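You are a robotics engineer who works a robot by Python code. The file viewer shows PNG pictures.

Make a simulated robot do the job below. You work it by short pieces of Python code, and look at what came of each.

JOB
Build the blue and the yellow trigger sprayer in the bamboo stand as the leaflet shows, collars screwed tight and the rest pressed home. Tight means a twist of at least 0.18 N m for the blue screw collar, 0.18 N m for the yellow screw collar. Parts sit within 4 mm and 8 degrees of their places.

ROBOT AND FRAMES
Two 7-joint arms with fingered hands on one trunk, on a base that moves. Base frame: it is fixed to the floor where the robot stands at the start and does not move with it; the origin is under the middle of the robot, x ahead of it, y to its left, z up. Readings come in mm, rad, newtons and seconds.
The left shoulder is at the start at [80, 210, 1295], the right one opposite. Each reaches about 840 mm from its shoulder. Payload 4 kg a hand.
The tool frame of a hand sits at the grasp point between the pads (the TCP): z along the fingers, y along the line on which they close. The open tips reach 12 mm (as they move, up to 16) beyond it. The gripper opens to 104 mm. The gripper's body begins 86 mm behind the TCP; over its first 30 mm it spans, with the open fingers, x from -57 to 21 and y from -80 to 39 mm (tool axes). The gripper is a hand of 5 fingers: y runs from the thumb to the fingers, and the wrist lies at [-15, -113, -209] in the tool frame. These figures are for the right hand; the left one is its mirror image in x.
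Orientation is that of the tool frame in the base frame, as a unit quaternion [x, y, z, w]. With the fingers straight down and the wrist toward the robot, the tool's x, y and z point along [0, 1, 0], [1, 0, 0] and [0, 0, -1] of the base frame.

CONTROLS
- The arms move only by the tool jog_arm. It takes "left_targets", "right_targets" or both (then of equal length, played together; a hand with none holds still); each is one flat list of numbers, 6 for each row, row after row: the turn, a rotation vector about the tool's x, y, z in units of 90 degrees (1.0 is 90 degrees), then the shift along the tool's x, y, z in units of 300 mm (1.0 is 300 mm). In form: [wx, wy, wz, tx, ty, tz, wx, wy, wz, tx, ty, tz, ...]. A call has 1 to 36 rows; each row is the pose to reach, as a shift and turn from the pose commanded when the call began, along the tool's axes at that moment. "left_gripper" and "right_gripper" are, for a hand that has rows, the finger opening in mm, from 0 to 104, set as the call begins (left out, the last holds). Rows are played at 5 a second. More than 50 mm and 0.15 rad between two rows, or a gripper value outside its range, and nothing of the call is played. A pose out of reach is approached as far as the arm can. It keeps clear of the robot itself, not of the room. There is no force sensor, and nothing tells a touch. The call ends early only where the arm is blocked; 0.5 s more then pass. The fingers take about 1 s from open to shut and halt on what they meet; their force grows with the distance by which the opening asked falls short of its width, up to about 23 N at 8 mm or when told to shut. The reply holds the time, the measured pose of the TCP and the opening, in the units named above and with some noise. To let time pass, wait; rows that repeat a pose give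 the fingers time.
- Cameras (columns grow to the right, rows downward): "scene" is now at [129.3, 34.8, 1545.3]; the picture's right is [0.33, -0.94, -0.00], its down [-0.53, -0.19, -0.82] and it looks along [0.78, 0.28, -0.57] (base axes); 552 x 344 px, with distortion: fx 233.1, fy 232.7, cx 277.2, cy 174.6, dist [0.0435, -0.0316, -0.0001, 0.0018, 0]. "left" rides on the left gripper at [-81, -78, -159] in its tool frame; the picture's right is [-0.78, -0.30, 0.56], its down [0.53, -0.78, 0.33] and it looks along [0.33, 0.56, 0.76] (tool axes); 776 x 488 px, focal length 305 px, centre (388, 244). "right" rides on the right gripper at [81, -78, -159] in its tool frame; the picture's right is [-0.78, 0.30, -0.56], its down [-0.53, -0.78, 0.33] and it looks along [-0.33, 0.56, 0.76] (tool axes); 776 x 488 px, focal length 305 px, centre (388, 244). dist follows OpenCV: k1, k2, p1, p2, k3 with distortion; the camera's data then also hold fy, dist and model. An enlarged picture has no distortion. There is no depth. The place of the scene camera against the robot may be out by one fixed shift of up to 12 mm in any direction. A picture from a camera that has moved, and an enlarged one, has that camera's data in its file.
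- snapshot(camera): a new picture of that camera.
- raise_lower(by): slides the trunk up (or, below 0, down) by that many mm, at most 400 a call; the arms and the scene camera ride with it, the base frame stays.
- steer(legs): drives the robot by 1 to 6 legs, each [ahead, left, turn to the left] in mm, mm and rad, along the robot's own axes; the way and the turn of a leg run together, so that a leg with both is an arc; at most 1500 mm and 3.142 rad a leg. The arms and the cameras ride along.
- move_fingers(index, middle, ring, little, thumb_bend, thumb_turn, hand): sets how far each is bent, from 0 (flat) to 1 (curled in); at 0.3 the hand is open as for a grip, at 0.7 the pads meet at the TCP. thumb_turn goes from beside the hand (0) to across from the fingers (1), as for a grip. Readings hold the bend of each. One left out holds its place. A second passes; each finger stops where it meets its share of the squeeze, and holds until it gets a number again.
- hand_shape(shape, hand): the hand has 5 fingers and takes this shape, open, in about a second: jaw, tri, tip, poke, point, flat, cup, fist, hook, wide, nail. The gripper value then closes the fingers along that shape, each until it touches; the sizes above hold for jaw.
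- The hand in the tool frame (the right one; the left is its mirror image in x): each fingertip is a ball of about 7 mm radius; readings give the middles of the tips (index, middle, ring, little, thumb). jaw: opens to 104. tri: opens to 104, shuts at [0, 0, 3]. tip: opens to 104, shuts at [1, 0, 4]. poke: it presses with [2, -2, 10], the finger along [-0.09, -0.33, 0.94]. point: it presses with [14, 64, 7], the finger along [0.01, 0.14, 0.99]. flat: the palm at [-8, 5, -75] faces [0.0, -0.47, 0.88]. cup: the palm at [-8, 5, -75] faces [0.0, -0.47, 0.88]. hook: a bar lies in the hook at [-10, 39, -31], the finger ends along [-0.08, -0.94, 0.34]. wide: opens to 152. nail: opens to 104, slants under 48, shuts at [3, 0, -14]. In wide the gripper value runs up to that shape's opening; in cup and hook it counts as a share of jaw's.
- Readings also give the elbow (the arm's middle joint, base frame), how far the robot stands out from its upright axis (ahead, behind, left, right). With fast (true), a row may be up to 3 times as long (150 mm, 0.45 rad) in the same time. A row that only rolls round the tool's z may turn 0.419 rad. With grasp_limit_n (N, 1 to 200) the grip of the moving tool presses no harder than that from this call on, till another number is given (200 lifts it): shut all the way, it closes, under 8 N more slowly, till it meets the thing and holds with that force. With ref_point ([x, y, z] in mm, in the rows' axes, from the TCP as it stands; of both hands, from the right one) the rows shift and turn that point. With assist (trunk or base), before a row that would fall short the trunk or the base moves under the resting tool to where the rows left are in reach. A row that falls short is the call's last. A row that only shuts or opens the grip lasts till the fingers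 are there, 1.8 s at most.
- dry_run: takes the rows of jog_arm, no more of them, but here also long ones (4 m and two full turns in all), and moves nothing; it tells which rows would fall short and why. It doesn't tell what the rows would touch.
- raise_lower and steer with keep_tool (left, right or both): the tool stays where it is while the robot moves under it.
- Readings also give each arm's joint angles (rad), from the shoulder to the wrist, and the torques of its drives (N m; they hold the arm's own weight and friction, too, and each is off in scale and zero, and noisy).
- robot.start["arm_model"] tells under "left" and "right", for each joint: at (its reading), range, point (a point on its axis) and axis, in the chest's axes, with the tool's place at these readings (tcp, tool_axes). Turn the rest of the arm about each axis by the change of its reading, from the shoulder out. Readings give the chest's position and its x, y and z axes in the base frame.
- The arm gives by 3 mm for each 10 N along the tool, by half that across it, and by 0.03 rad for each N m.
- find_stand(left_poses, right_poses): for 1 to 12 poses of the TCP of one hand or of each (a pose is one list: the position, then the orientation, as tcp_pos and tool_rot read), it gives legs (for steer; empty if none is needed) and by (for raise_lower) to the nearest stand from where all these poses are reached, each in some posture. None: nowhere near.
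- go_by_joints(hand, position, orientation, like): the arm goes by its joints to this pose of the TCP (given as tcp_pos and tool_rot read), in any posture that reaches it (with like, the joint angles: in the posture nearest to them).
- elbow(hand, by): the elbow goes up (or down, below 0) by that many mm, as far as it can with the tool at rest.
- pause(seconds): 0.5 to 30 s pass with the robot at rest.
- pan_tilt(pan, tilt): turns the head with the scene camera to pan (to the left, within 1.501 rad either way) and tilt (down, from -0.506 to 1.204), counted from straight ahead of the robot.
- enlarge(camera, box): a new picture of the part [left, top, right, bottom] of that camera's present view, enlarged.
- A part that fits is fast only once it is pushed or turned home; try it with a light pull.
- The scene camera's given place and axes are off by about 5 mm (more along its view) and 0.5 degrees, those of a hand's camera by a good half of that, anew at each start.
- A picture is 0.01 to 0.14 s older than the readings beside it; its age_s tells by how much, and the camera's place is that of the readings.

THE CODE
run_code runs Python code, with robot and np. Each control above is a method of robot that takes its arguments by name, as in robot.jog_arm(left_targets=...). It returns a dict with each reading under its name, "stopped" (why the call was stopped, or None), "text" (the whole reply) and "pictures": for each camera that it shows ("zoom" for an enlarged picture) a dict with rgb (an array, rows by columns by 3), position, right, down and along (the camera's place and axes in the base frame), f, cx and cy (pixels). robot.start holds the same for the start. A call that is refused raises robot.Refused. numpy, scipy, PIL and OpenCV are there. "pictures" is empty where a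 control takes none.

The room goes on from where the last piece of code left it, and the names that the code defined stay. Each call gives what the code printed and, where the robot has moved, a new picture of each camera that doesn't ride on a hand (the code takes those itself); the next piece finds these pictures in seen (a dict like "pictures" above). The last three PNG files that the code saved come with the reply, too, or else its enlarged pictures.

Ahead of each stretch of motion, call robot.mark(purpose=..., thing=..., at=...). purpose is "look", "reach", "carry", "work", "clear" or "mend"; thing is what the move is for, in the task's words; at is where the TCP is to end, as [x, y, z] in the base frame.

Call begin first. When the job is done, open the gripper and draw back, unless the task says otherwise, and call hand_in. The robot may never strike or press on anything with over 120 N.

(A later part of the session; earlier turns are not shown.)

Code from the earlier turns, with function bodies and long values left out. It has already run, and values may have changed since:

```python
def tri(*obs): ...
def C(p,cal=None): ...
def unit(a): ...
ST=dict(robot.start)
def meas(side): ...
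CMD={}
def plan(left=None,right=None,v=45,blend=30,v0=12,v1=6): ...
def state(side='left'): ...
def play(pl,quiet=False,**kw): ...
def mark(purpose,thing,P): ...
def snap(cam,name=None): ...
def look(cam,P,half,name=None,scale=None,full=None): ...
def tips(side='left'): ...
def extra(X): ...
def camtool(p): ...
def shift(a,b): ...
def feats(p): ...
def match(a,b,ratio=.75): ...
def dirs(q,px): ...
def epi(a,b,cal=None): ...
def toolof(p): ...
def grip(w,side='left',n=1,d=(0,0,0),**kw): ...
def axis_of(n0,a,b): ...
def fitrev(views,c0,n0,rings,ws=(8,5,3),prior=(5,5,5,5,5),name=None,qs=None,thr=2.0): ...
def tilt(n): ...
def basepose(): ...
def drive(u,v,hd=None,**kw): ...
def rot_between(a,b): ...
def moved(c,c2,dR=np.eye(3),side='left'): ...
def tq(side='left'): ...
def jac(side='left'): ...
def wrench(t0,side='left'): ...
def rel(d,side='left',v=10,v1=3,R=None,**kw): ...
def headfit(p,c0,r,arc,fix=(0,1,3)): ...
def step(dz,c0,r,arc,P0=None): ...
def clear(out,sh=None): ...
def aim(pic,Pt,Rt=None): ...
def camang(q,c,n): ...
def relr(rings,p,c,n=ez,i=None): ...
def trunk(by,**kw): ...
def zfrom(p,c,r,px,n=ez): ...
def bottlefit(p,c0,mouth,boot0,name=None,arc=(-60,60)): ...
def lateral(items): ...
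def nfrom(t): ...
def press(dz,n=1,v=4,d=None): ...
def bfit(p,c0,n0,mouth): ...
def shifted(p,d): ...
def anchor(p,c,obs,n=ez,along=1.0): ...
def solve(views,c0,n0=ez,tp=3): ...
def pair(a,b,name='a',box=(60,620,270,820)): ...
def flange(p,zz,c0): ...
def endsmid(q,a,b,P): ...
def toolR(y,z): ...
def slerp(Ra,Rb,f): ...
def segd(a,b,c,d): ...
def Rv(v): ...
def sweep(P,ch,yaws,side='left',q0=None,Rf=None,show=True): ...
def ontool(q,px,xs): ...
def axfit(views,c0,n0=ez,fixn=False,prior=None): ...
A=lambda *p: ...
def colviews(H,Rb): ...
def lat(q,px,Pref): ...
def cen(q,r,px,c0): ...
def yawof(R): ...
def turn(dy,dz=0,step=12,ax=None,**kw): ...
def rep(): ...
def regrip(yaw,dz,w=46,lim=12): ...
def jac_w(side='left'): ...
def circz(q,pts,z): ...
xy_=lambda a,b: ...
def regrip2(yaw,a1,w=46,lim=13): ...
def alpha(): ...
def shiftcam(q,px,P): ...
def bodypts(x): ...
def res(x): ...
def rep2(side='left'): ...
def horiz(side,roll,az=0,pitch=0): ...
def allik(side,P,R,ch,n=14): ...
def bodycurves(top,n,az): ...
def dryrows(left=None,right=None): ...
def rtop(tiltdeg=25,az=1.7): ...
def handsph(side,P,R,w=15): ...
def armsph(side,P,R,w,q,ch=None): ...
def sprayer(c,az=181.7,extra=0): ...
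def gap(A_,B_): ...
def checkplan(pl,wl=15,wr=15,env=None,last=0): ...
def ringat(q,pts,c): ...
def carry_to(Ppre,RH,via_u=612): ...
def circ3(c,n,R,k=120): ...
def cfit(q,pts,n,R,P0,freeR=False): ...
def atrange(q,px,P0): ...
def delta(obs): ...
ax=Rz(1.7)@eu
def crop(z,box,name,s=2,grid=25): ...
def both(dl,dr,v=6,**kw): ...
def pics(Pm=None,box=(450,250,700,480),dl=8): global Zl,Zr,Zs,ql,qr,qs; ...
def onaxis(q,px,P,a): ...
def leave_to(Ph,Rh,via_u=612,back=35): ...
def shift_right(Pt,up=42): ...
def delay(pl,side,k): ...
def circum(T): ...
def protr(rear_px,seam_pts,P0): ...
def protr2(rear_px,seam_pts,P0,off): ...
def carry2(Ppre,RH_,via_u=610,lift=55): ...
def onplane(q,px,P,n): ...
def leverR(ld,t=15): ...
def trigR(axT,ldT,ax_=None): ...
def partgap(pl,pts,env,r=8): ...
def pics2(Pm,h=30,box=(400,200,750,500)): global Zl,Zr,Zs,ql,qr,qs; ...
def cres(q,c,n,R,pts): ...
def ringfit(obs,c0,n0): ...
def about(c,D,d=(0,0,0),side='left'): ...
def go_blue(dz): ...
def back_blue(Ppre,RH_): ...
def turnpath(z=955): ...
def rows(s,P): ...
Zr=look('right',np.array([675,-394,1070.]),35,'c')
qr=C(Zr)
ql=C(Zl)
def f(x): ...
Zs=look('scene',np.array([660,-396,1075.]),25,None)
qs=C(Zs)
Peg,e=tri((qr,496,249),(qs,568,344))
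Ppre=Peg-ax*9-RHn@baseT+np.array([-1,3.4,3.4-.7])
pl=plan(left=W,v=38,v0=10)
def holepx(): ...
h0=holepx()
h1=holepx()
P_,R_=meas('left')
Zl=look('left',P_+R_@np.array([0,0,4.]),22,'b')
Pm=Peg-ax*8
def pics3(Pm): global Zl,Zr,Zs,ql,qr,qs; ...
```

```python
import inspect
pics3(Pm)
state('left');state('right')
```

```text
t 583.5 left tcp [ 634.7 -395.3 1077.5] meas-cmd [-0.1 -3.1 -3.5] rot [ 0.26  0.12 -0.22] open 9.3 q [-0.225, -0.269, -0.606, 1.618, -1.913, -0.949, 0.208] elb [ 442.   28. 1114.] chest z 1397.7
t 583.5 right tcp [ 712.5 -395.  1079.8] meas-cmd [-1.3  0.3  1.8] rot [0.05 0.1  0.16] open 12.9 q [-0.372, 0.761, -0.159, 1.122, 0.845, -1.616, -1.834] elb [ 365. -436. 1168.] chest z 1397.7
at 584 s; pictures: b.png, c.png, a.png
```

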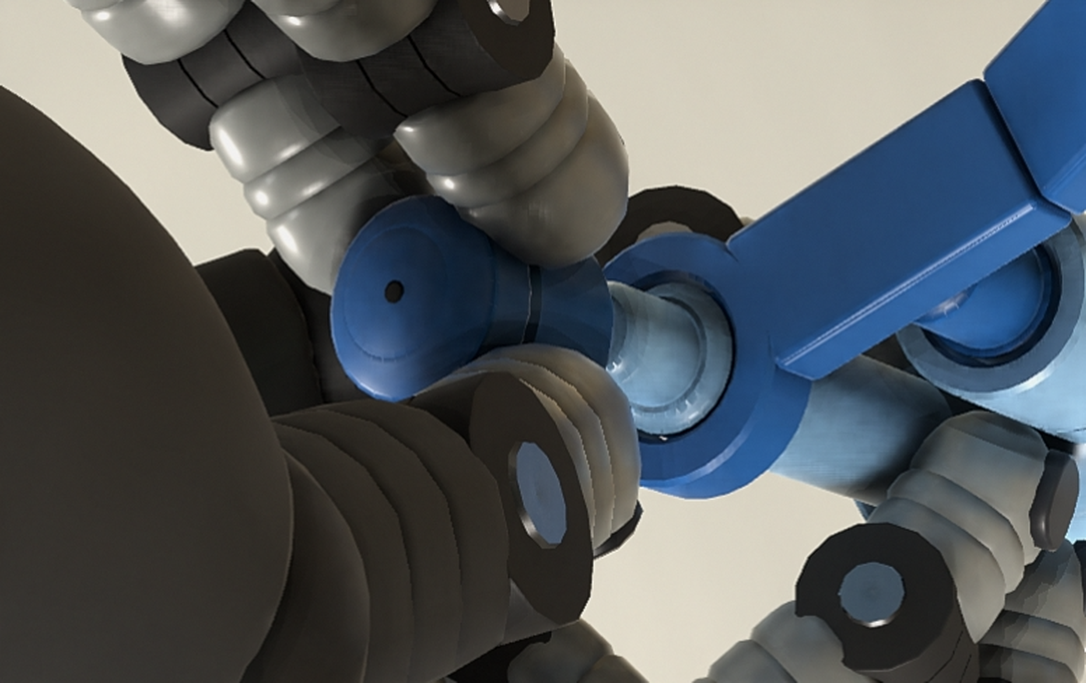

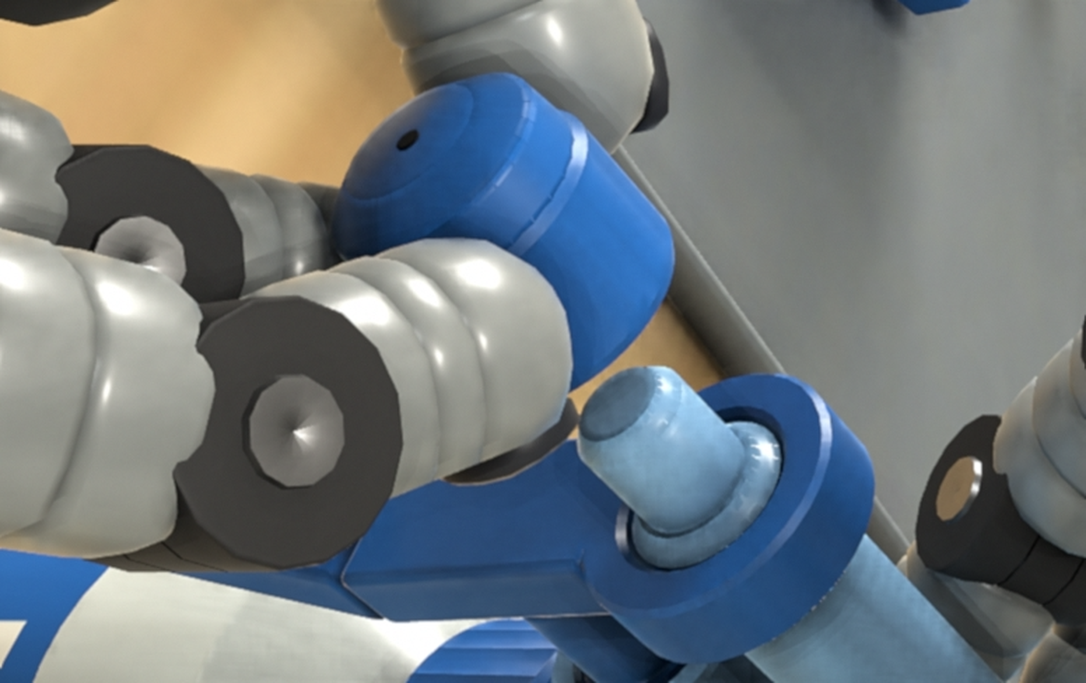

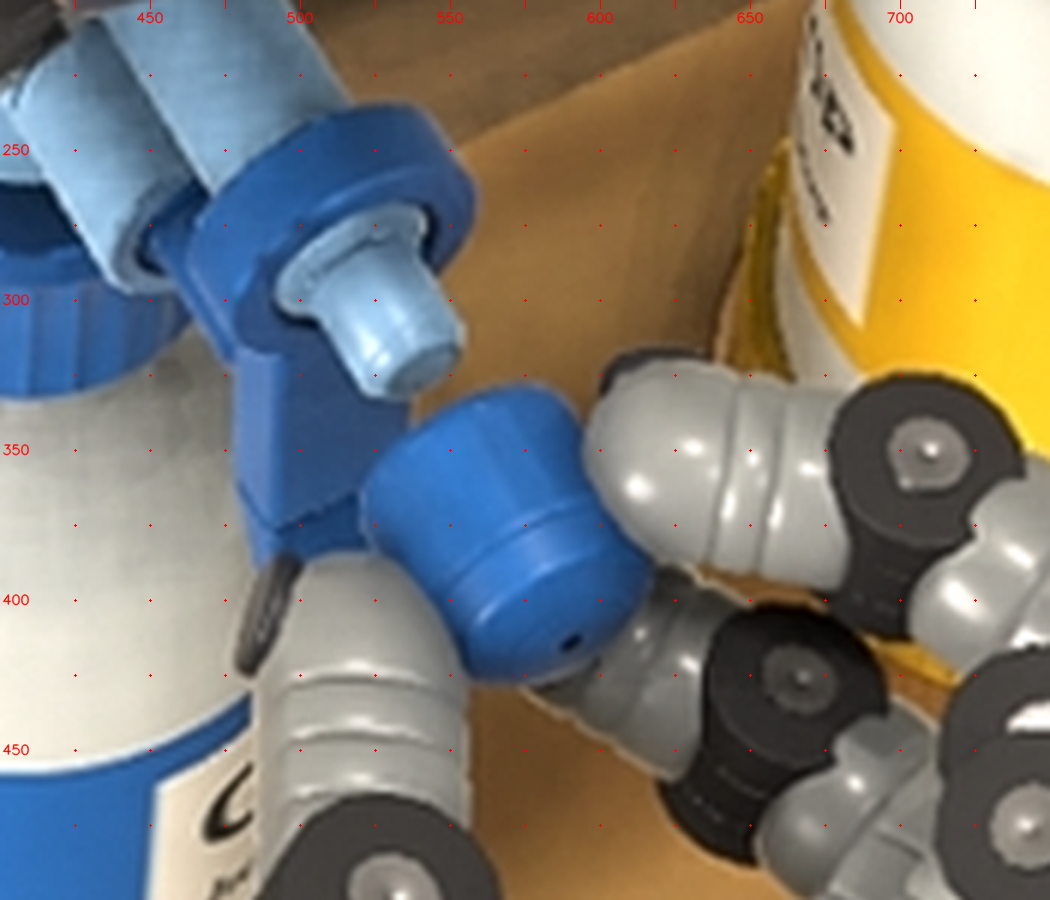

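```python
print(qr['cx'],qr['f'],Zr['rgb'].shape,ql['cx'],qs['cx'],Zs['rgb'].shape)
# peg tip
X,e=tri((qr,615,404),(qs,540,321));print('peg',X.round(1),e)
Hh,e=tri((qr,407,140),(qs,590,414),(ql,394,291));print('hole',Hh.round(1),e)
Hh2,e=tri((qr,407,140),(qs,590,414));print('hole rs',Hh2.round(1),e)
B0=Hh2+ax*15.8
obs=[(qr,[(672,240),(668,290),(630,345),(575,388)],0,8.85),(qs,[(521,368),(535,348),(560,330),(580,328)],0,8.85)]
cr=cfit(qr,obs[0][1],ax,8.85,B0);cs=cfit(qs,obs[1][1],ax,8.85,B0);cl=cfit(ql,[(598,262),(612,310),(606,365)],ax,8.85,B0)
print(cr,cs,cl)
pr=atrange(qr,(615,404),X);ps=atrange(qs,(540,321),X)
D=delta([(qr,cr[0],pr,1),(qs,cs[0],ps,1)]);print('base->peg',D)
hr=atrange(qr,(407,140),Hh2);hs=atrange(qs,(590,414),Hh2);hl=atrange(ql,(394,291),Hh2)
D2=delta([(qr,hr,pr,1),(qs,hs,ps,1)]);print('hole->peg',D2)
D3=delta([(qr,hr,cr[0],1),(qs,hs,cs[0],1),(ql,hl,cl[0],1)]);print('hole->base',D3)
# skirt top line
S0=Hh2+ax*5.8
sr=cfit(qr,[(565,112),(585,150),(560,205),(512,252)],ax,8.85,S0);print(sr)
```

```text
1033.54 2266.0399999999995 (683, 1086, 3) 429.71999999999997 341.1 (694, 1104, 3)
peg [ 655.6 -396.9 1080.7] [0.1, 0.1]
hole [ 631.6 -395.3 1079.6] [1.5, 1.0, 1.0]
hole rs [ 630.5 -395.3 1082. ] [0.7, 0.7]
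(array([ 647.18, -395.39, 1082.16]), 8.85, np.float64(2.961475472109361)) (array([ 646.15, -395.46, 1082.1 ]), 8.85, np.float64(1.3301872447504761)) (array([ 647.81, -395.43, 1078.86]), 8.85, np.float64(0.46528767832318474))
base->peg (array([ 9.09, -1.39, -1.59]), array([[ 0.29, -0.08,  0.17],
       [-0.29,  0.08, -0.17]]))
hole->peg (array([25.22, -1.63, -1.38]), array([[ 0.49, -0.14,  0.29],
       [-0.49,  0.14, -0.29]]))
hole->base (array([16.16, -0.13,  0.25]), array([[ 0.21,  0.04,  0.18],
       [-0.14,  0.15, -0.12],
       [-0.07, -0.19, -0.06]]))
(array([ 637.07, -395.5 , 1082.14]), 8.85, np.float64(5.823819395783571))
at 584 s; pictures: none, as the robot has not moved
```

```python
crop(Zl,(480,200,820,520),'a',3)
E0=X+ax*8.8
c2=cfit(ql,[(733,345),(722,395),(690,426),(715,300),(680,283)],ax,6.3,E0+[0,0,-3]);print(c2)
print('base (left)',cl[0])
Dl=delta([(qr,cr[0],pr+ax*8.8,1),(qs,cs[0],ps+ax*8.8,1),(ql,cl[0],c2[0],1)]);print(Dl)
print(unit(X-ql['position']),unit(X-qr['position']),unit(X-qs['position']))
```

```text
(array([ 665.57, -395.91, 1076.24]), 6.3, np.float64(0.7392760470456166))
base (left) [ 647.81 -395.43 1078.86]
(array([18.31, -0.98, -2.15]), array([[ 0.28, -0.24,  0.08],
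       [-0.14,  0.41, -0.21],
       [-0.14, -0.16,  0.13]]))
[ 0.79 -0.42  0.45] [ 0.54  0.47 -0.69] [ 0.43 -0.28 -0.86]
at 584 s; pictures: a.png
```

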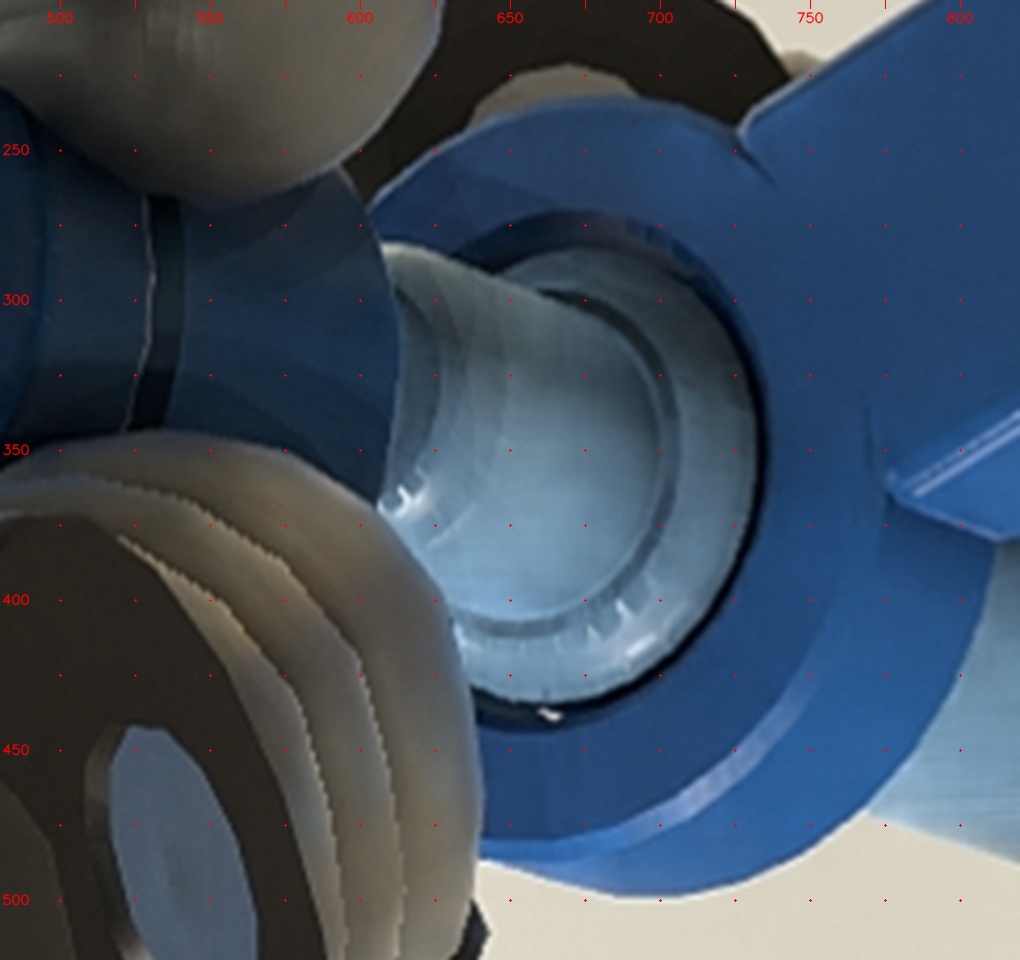

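```python
T0=tq('left');TR0=tq('right')
p,R=CMD['left'];cor=np.array([0,-1.6,-1.9])
mark('carry','blue nozzle',meas('left')[0]+cor+ax*18.3)
r=play(plan(left=[(p+cor+ax*4,R),(p+cor+ax*15,R)],v=12,v0=6,v1=4,blend=2),quiet=True)
rep2('left');rep2('right');Pm=Peg+ax*2;pics3(Pm)
```

```text
tcp [ 649.8 -396.8 1076.7] m-c [ 0.  -3.4 -2.4] F [ 3.5  0.6 -0.8] open 9.6
tcp [ 713.  -394.8 1079.5] m-c [-0.8  0.5  1.5] F [-2.2 -0.2 -0.6] open 13.1
at 584 s; pictures: scene, b.png, c.png, a.png
```

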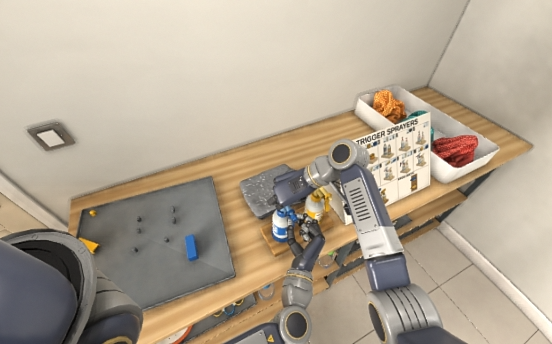

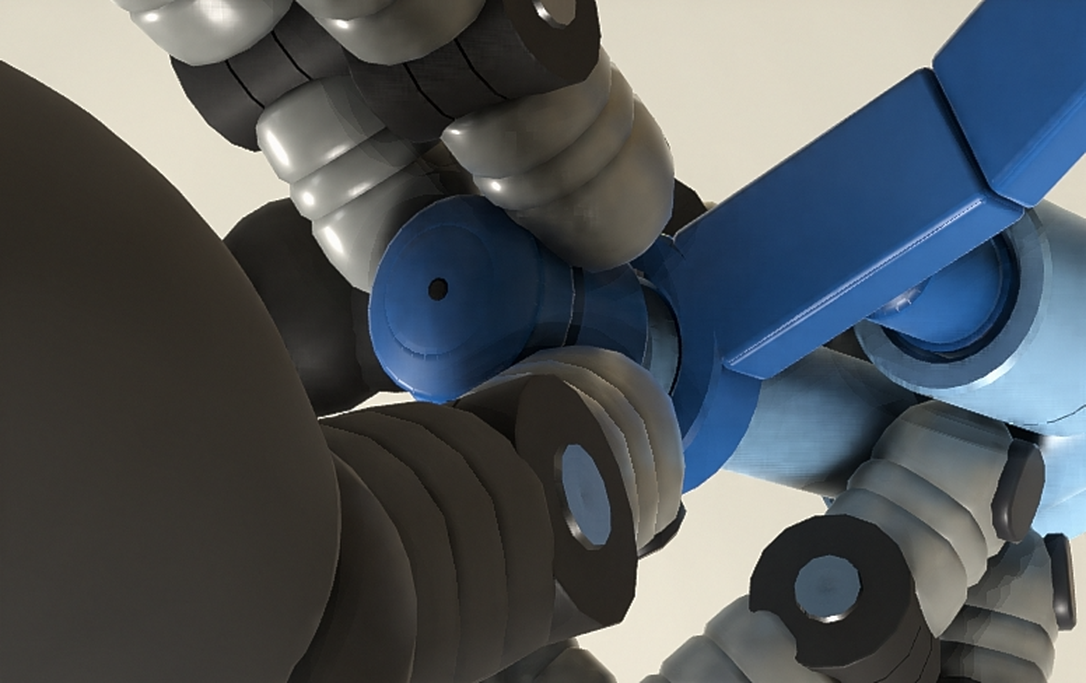

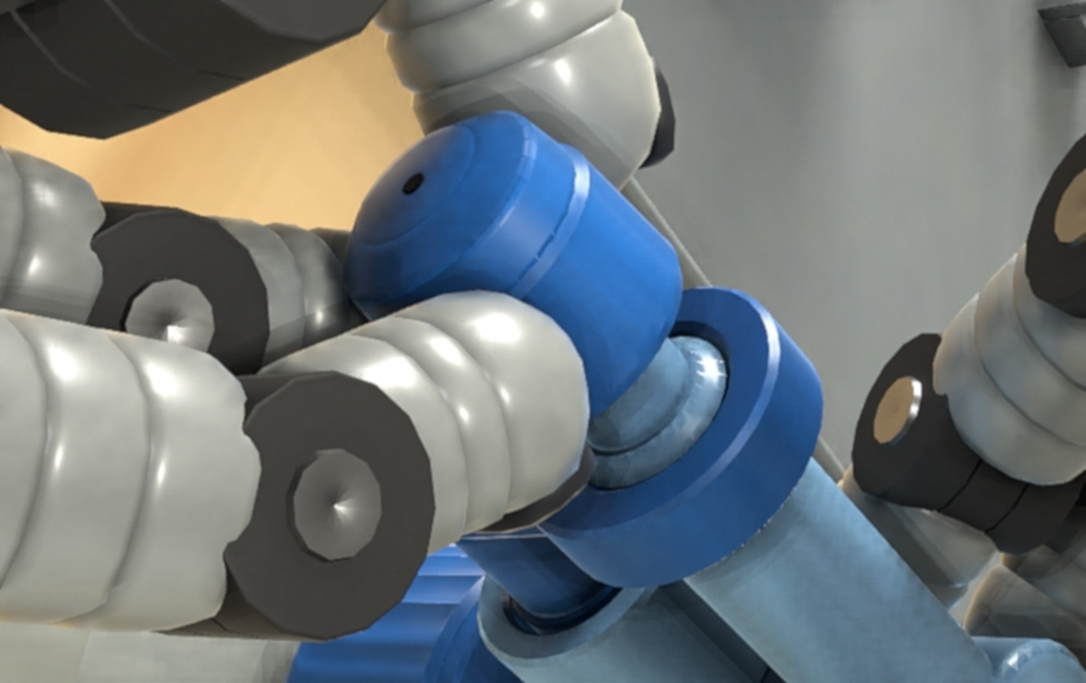

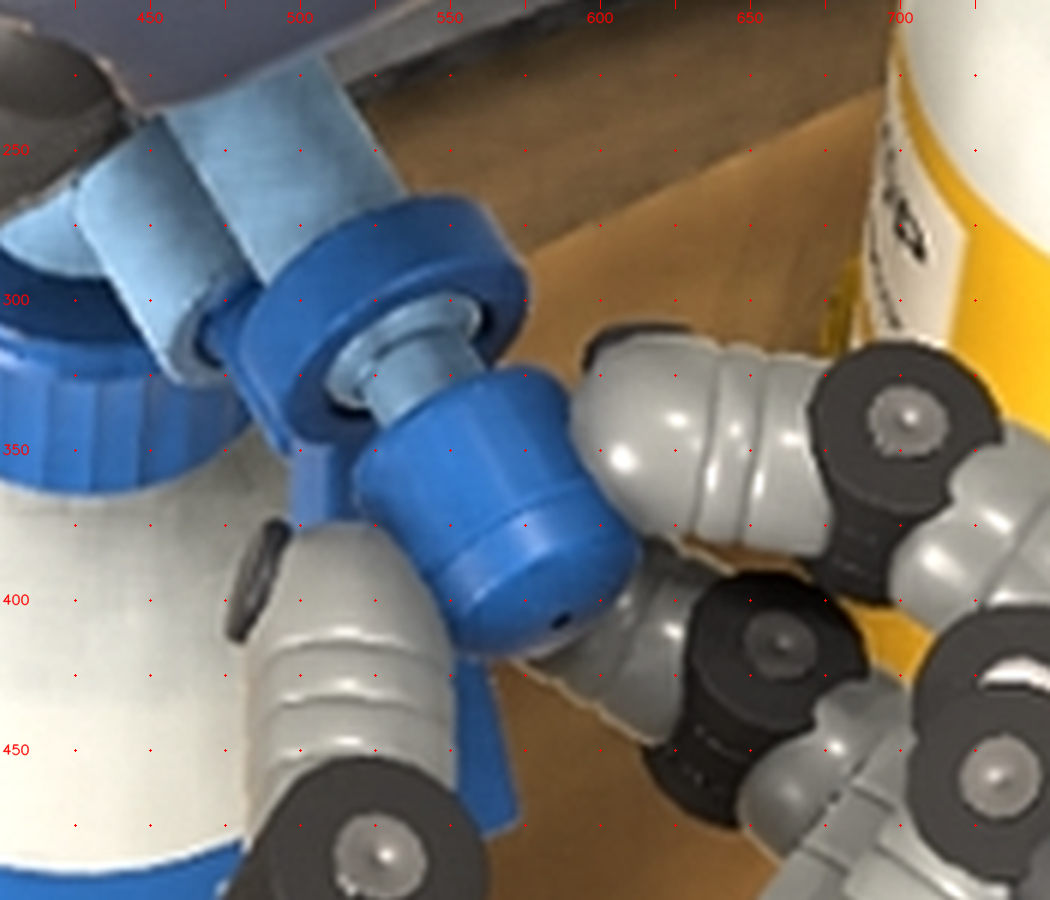

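```python
crop(Zr,(520,200,860,560),'a',3)
B0=Peg+ax*4
cr=cfit(qr,[(680,262),(678,305),(668,337),(640,378),(595,416)],ax,8.85,B0);cs=cfit(qs,[(518,362),(532,342),(555,325),(578,322)],ax,8.85,B0)
er=cfit(qr,[(690,338),(724,370),(712,420),(670,462),(610,488)],ax,6.3,Peg+ax*8.8);es=cfit(qs,[(510,325),(525,308),(545,298),(558,302)],ax,6.3,Peg+ax*8.8)
cl=cfit(ql,[(632,266),(645,310),(643,358)],ax,8.85,B0);el=cfit(ql,[(655,287),(679,340),(674,385)],ax,6.3,Peg+ax*8.8)
print(cr,cs,cl);print(er,es,el)
print(delta([(qr,cr[0],er[0],1),(qs,cs[0],es[0],1),(ql,cl[0],el[0],1)]))
```

```text
(array([ 659.64, -395.35, 1080.76]), 8.85, np.float64(1.2945379561628838)) (array([ 659.46, -396.02, 1079.61]), 8.85, np.float64(0.9824744327129531)) (array([ 662.23, -395.6 , 1078.46]), 8.85, np.float64(0.8149638377936526))
(array([ 667.11, -396.37, 1082.27]), 6.3, np.float64(2.9169123818995786)) (array([ 667.49, -395.74, 1081.23]), 6.3, np.float64(0.37461269823102666)) (array([ 668.23, -394.66, 1077.07]), 6.3, np.float64(1.572241184830541))
(array([ 8.69, -0.24,  0.17]), array([[ 0.05, -0.12, -0.04],
       [-0.09, -0.05, -0.03],
       [ 0.05,  0.17,  0.07]]))
at 584 s; pictures: a.png
```

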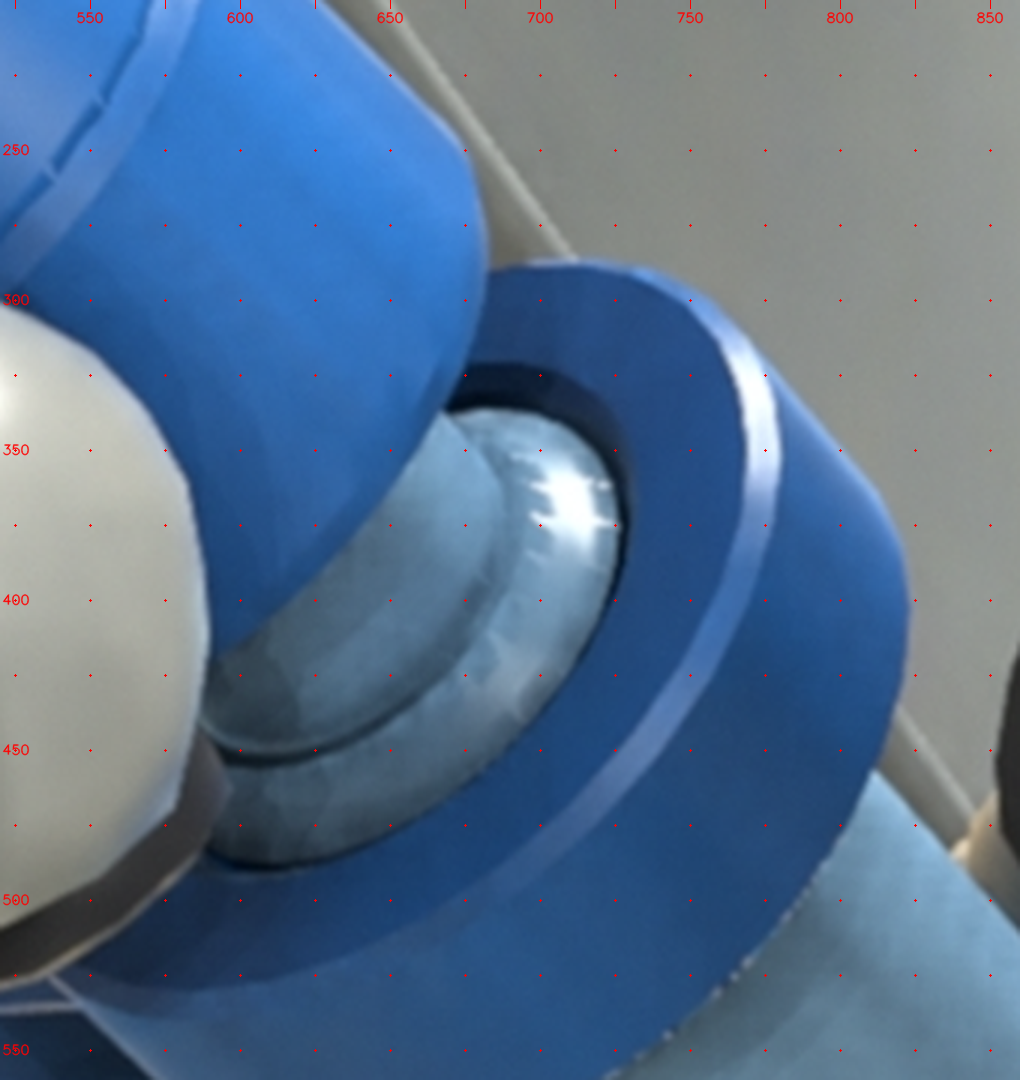

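```python
mark('work','blue nozzle',meas('left')[0]+ax*6)
r=both(ax*3+[0,-0.4,0],-ax*3,v=5)
rep2('left');rep2('right');pics3(Pm)
```

```text
tcp [ 650.6 -398.7 1075.7] m-c [-2.2 -5.  -3.4] F [ 7.6  0.6 -1.4] open 9.0
tcp [ 711.3 -394.8 1079.6] m-c [0.4 0.6 1.6] F [-4.3 -0.7 -1. ] open 11.9
at 585 s; pictures: scene, b.png, c.png, a.png
```

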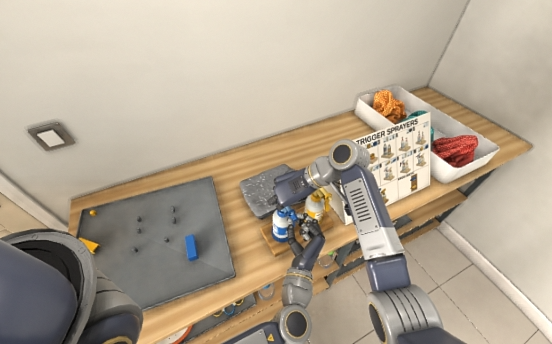

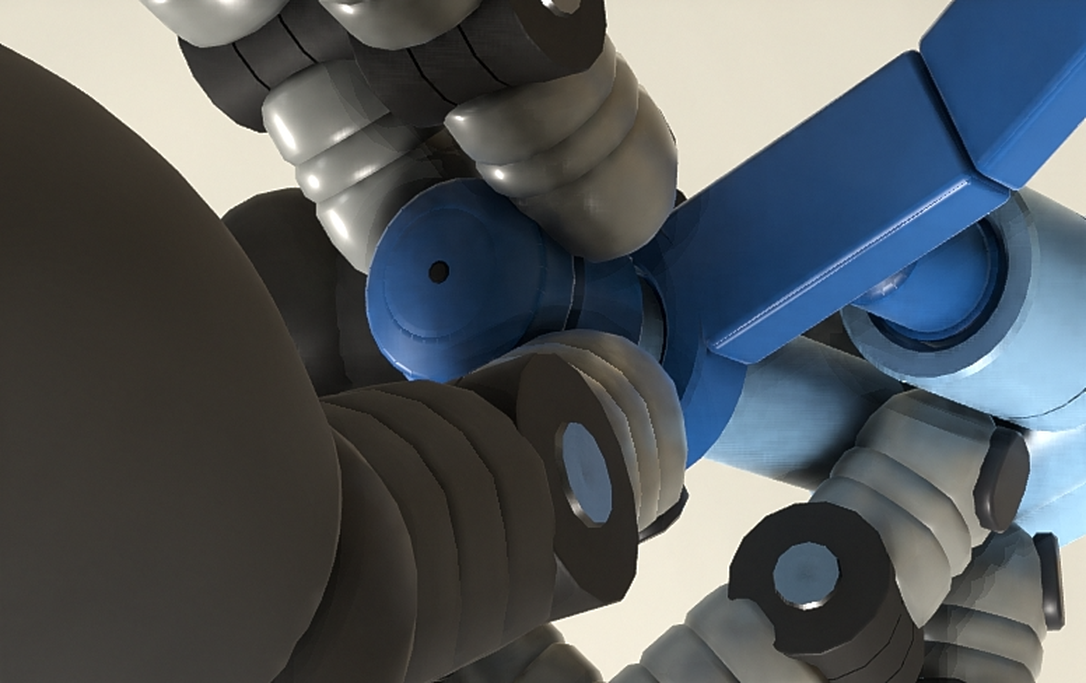

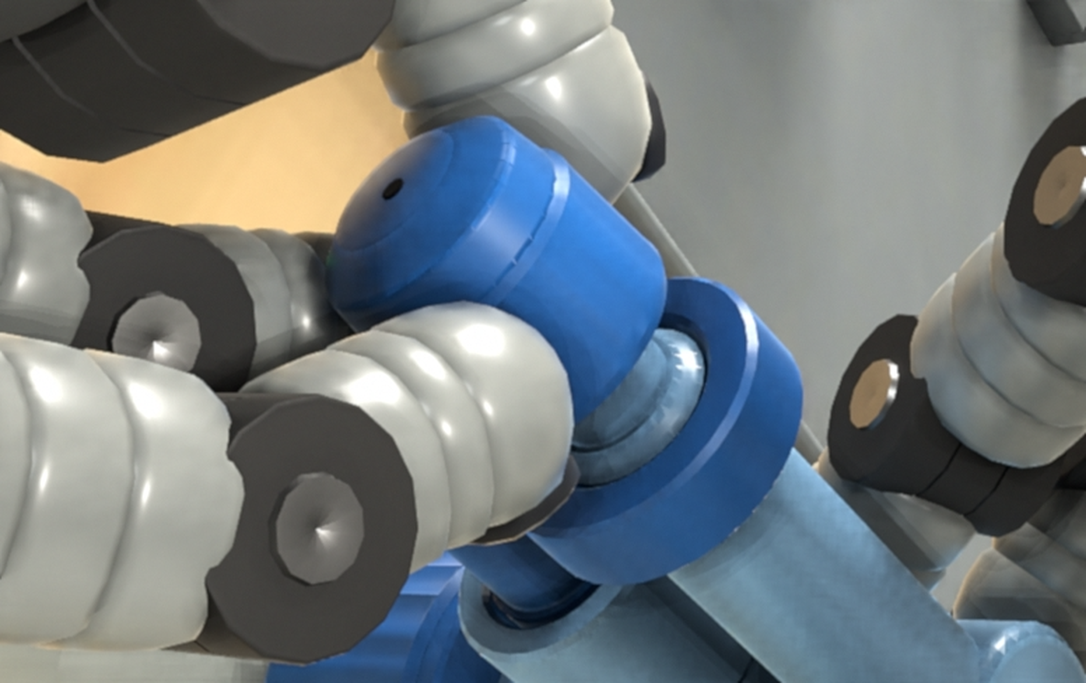

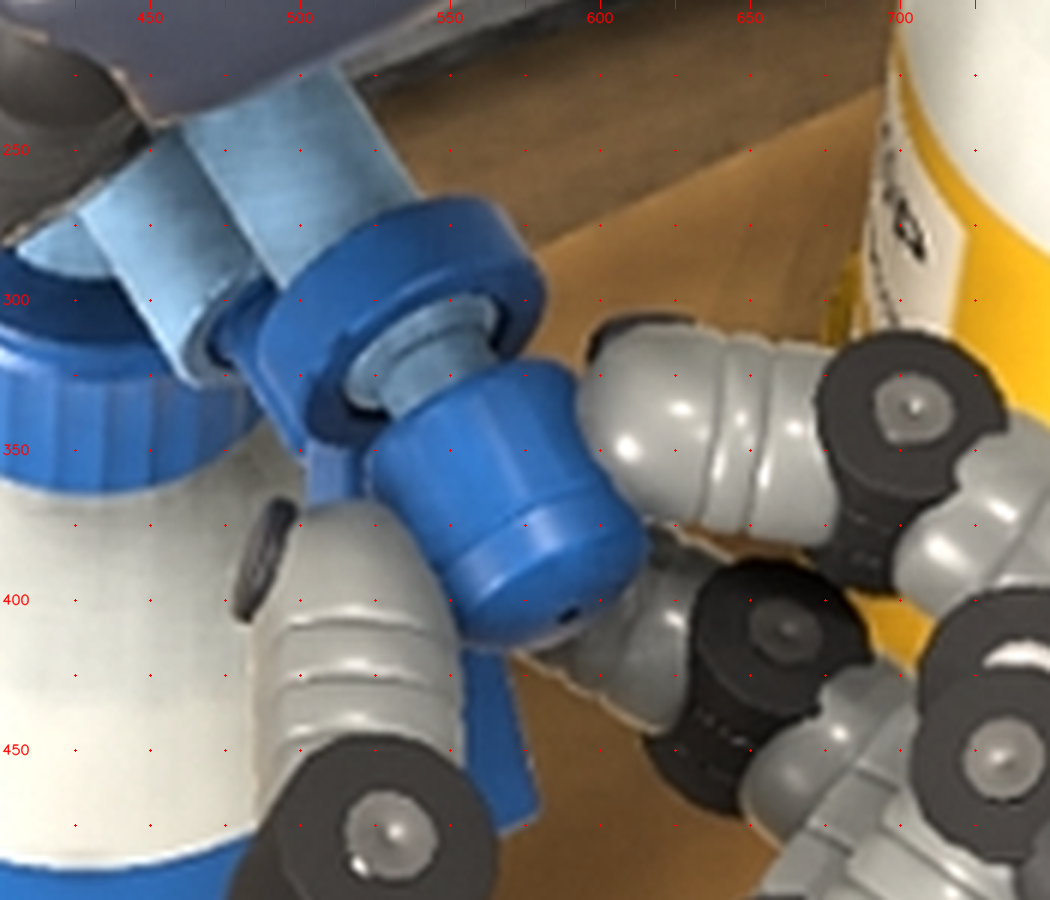

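```python
def noz(br,bs,bl,er_,es_,el_,hr_,hs_,hl_,B0,E0):
    cr=cfit(qr,br,ax,8.85,B0);cs=cfit(qs,bs,ax,8.85,B0);cl=cfit(ql,bl,ax,8.85,B0)
    er=cfit(qr,er_,ax,6.3,E0);es=cfit(qs,es_,ax,6.3,E0);el=cfit(ql,el_,ax,6.3,E0)
    print('res',[round(float(x[2]),1) for x in (cr,cs,cl,er,es,el)])
    print('base->end',delta([(qr,cr[0],er[0],1),(qs,cs[0],es[0],1),(ql,cl[0],el[0],1)]))
    H0=B0-ax*15.8
    hr=atrange(qr,hr_,H0);hs=atrange(qs,hs_,H0);hl=atrange(ql,hl_,H0)
    print('hole->base',delta([(qr,hr,cr[0],1),(qs,hs,cs[0],1),(ql,hl,cl[0],1)]))
    print('hole->end',delta([(qr,hr,er[0],1),(qs,hs,es[0],1),(ql,hl,el[0],1)]))
    print('end',er[0].round(1),es[0].round(1),el[0].round(1))
noz([(664,262),(665,300),(655,335),(625,378),(578,420)],[(521,360),(535,342),(558,325),(582,321)],[(632,258),(642,300),(640,340)],
    [(668,329),(703,365),(692,415),(650,458),(590,486)],[(515,326),(530,309),(550,298),(563,302)],[(643,278),(664,325),(661,362)],(393,188),(589,404),(438,272),Peg+ax*3,Peg+ax*9.8)
crop(Zr,(500,200,840,560),'a',3);crop(Zl,(500,180,840,500),'b',3)
```

```text
res [1.3, 0.9, 0.6, 2.4, 0.8, 0.6]
base->end (array([ 7.85, -0.35,  0.71]), array([[ 0.15, -0.03,  0.11],
       [-0.21, -0.06, -0.09],
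       [ 0.06,  0.09, -0.02]]))
hole->base (array([15.52,  0.26,  1.31]), array([[-0.05,  0.1 ,  0.03],
       [ 0.11,  0.08,  0.03],
       [-0.06, -0.18, -0.06]]))
hole->end (array([23.34, -0.08,  2.  ]), array([[ 0.11,  0.07,  0.15],
       [-0.11,  0.03, -0.07],
       [-0.01, -0.1 , -0.08]]))
end [ 666.7 -396.2 1081.1] [ 667.1 -396.9 1080.9] [ 667.8 -396.2 1078. ]
at 585 s; pictures: a.png, b.png
```

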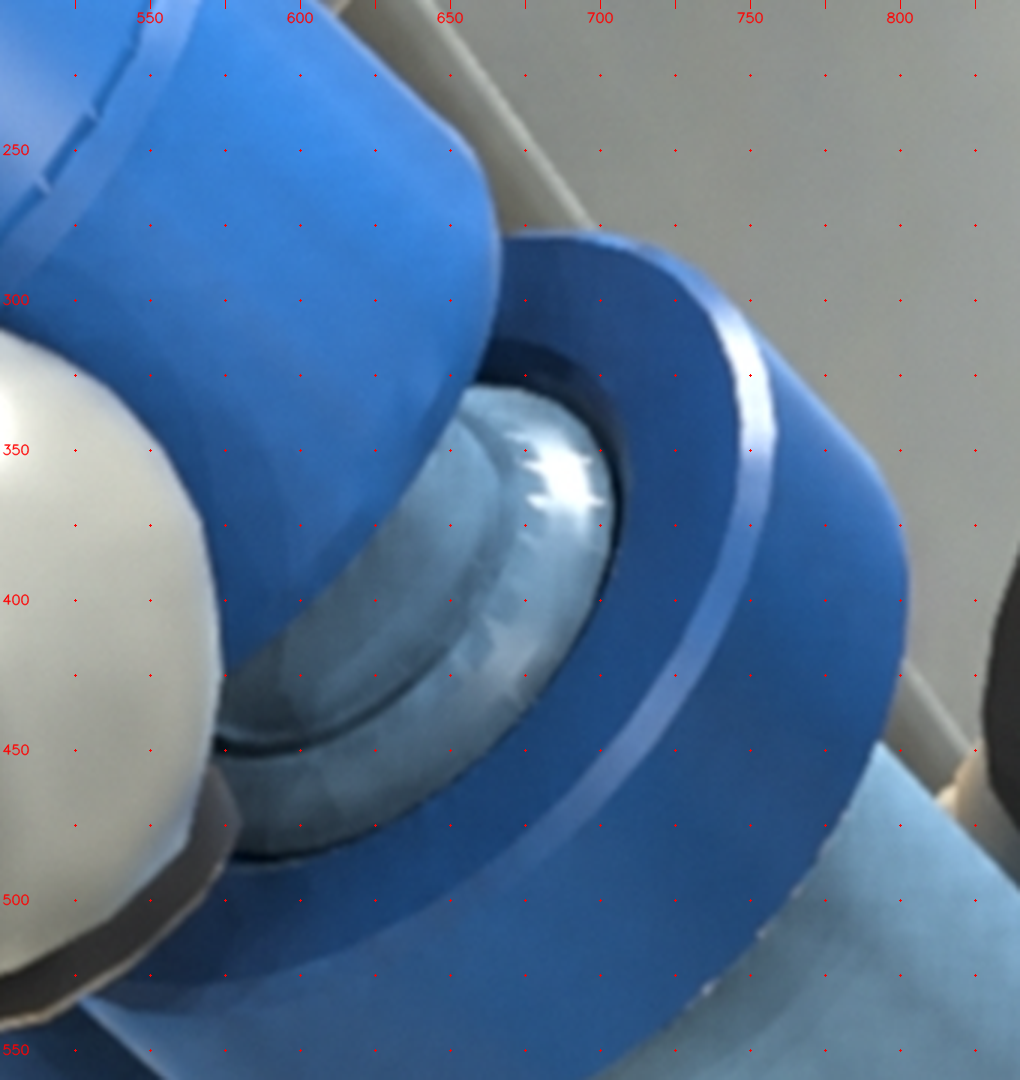

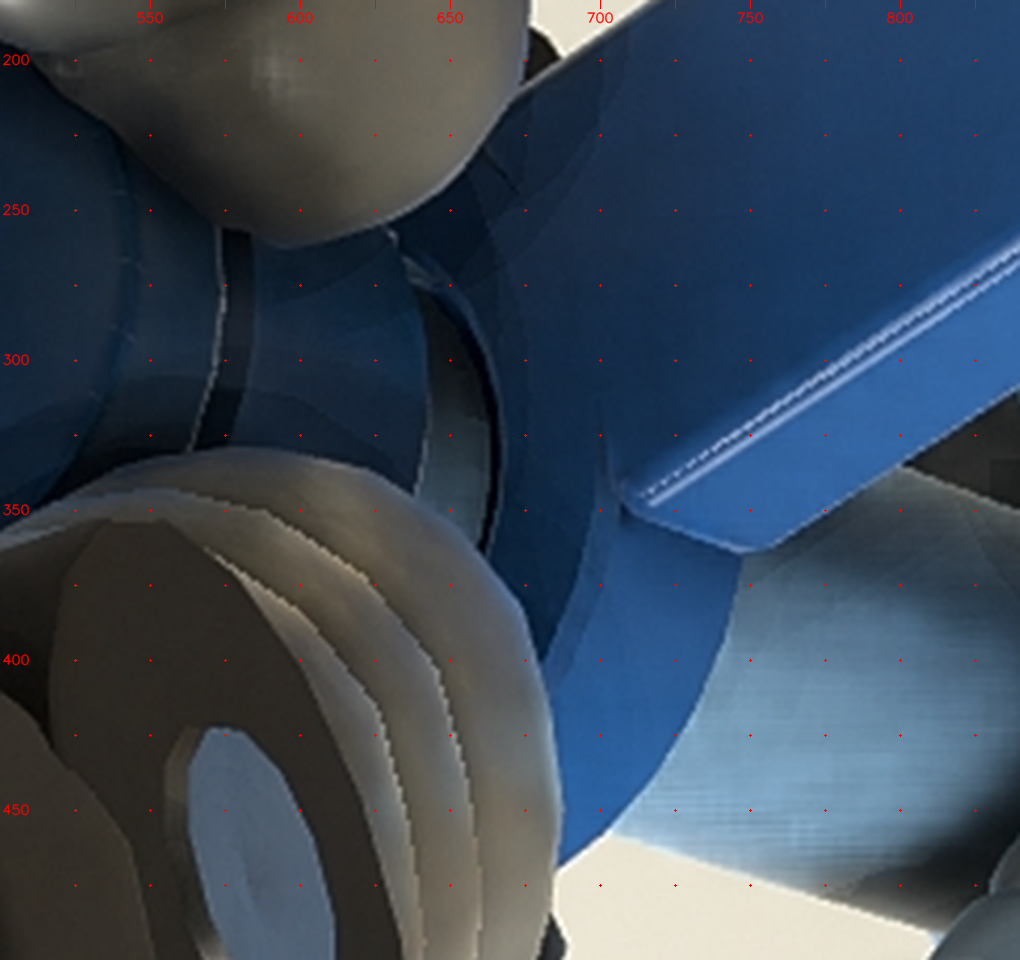

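```python
print(tips('left'))
r=rel([0.3,0.3,1.6],v=4,quiet=True)
rep2('left');rep2('right');pics3(Pm)
```

```text
[[ 652.26 -402.37 1067.71]
 [ 653.87 -409.86 1083.78]
 [ 584.39 -390.37 1095.85]
 [ 578.95 -390.23 1107.49]
 [ 654.06 -384.14 1075.71]]
tcp [ 650.4 -397.1 1077.3] m-c [-2.7 -3.8 -3.4] F [ 7.4  0.1 -0.1] open 9.0
tcp [ 711.3 -394.7 1079.8] m-c [0.5 0.7 1.8] F [-4.6 -1.2 -0.7] open 11.8
at 586 s; pictures: scene, b.png, c.png, a.png
```

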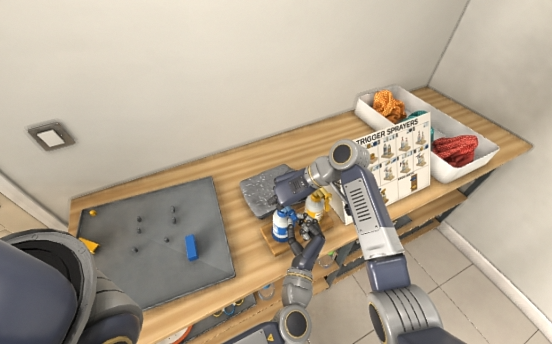

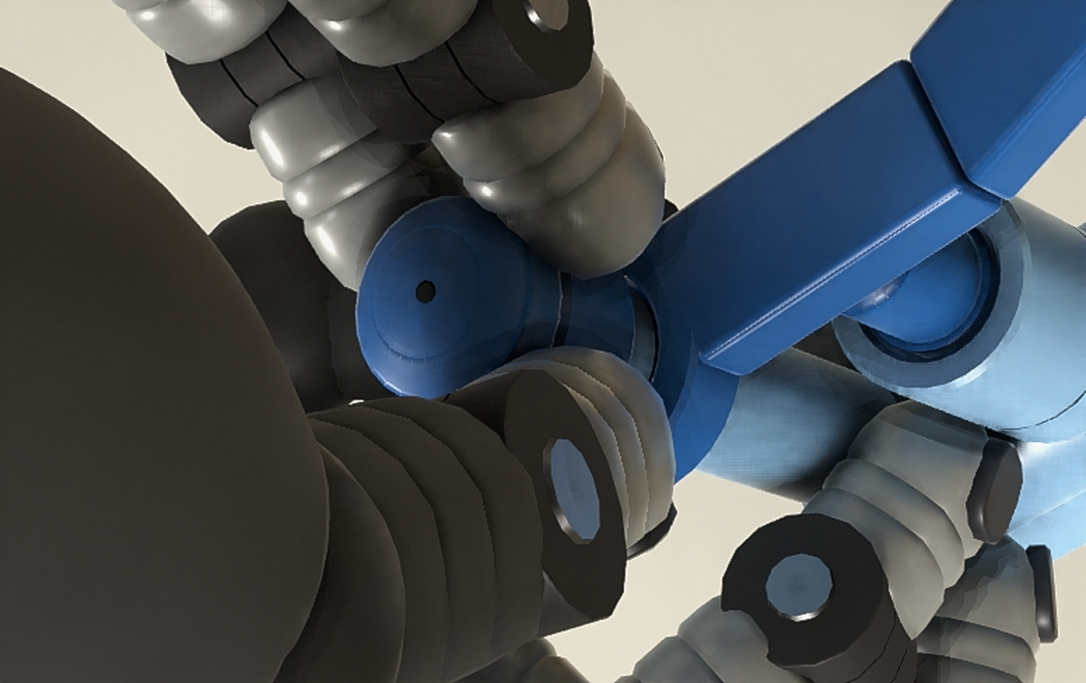

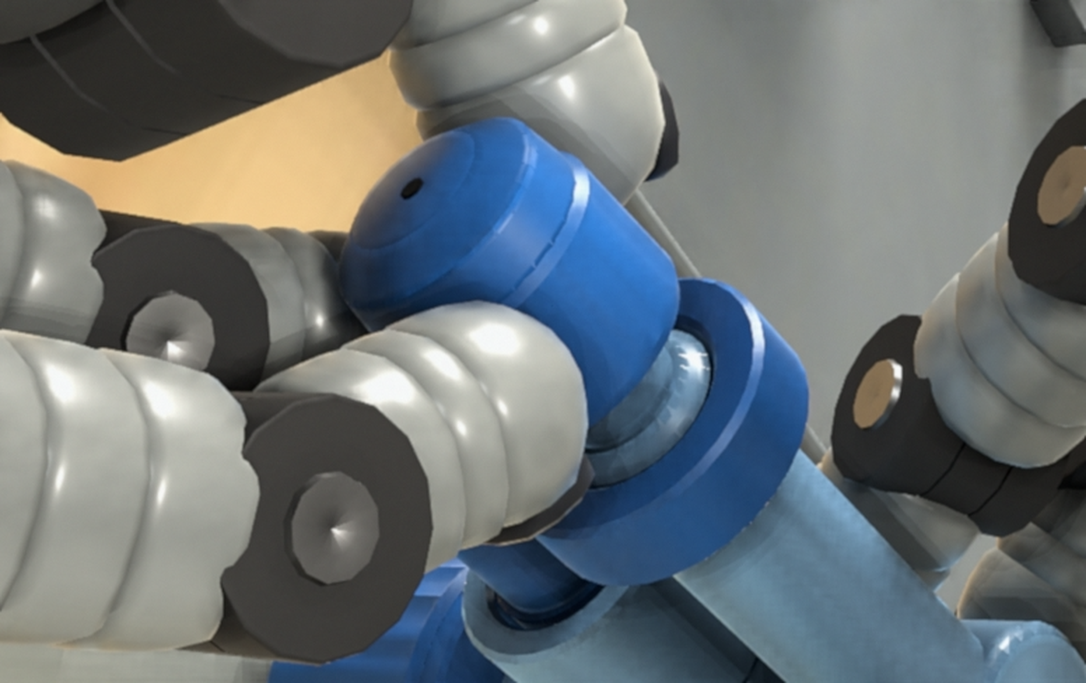

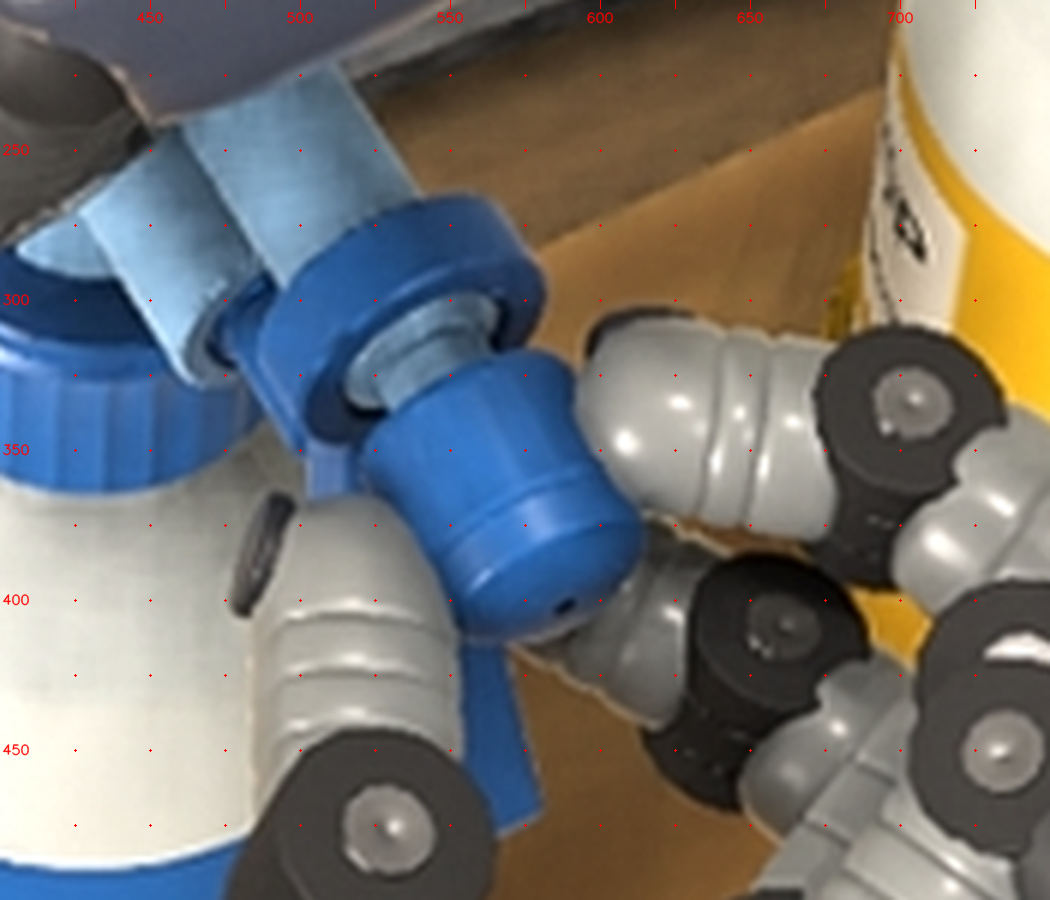

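```python
noz([(677,268),(678,303),(668,338),(638,381),(590,424)],[(520,355),(535,338),(558,322),(580,317)],[(624,274),(635,315),(631,356)],
    [(678,330),(710,367),(698,417),(656,459),(596,486)],[(515,326),(530,308),(550,297),(564,302)],[(636,290),(656,338),(652,378)],(411,188),(588,402),(425,292),Peg+ax*3,Peg+ax*9.8)
crop(Zr,(500,200,840,560),'a',3)
```

```text
res [1.3, 1.0, 0.4, 2.4, 0.7, 0.9]
base->end (array([ 7.46, -0.41,  0.43]), array([[ 0.12, -0.09,  0.05],
       [-0.14,  0.02, -0.08],
       [ 0.02,  0.07,  0.03]]))
hole->base (array([15.8 ,  0.02,  0.95]), array([[ 0.07,  0.03,  0.08],
       [-0.04,  0.08, -0.05],
       [-0.04, -0.11, -0.03]]))
hole->end (array([23.25, -0.38,  1.36]), array([[ 0.2 , -0.07,  0.14],
       [-0.18,  0.11, -0.13],
       [-0.02, -0.05, -0.  ]]))
end [ 666.9 -396.1 1081.3] [ 667.3 -397.  1081. ] [ 667.6 -395.6 1078.9]
at 586 s; pictures: a.png
```

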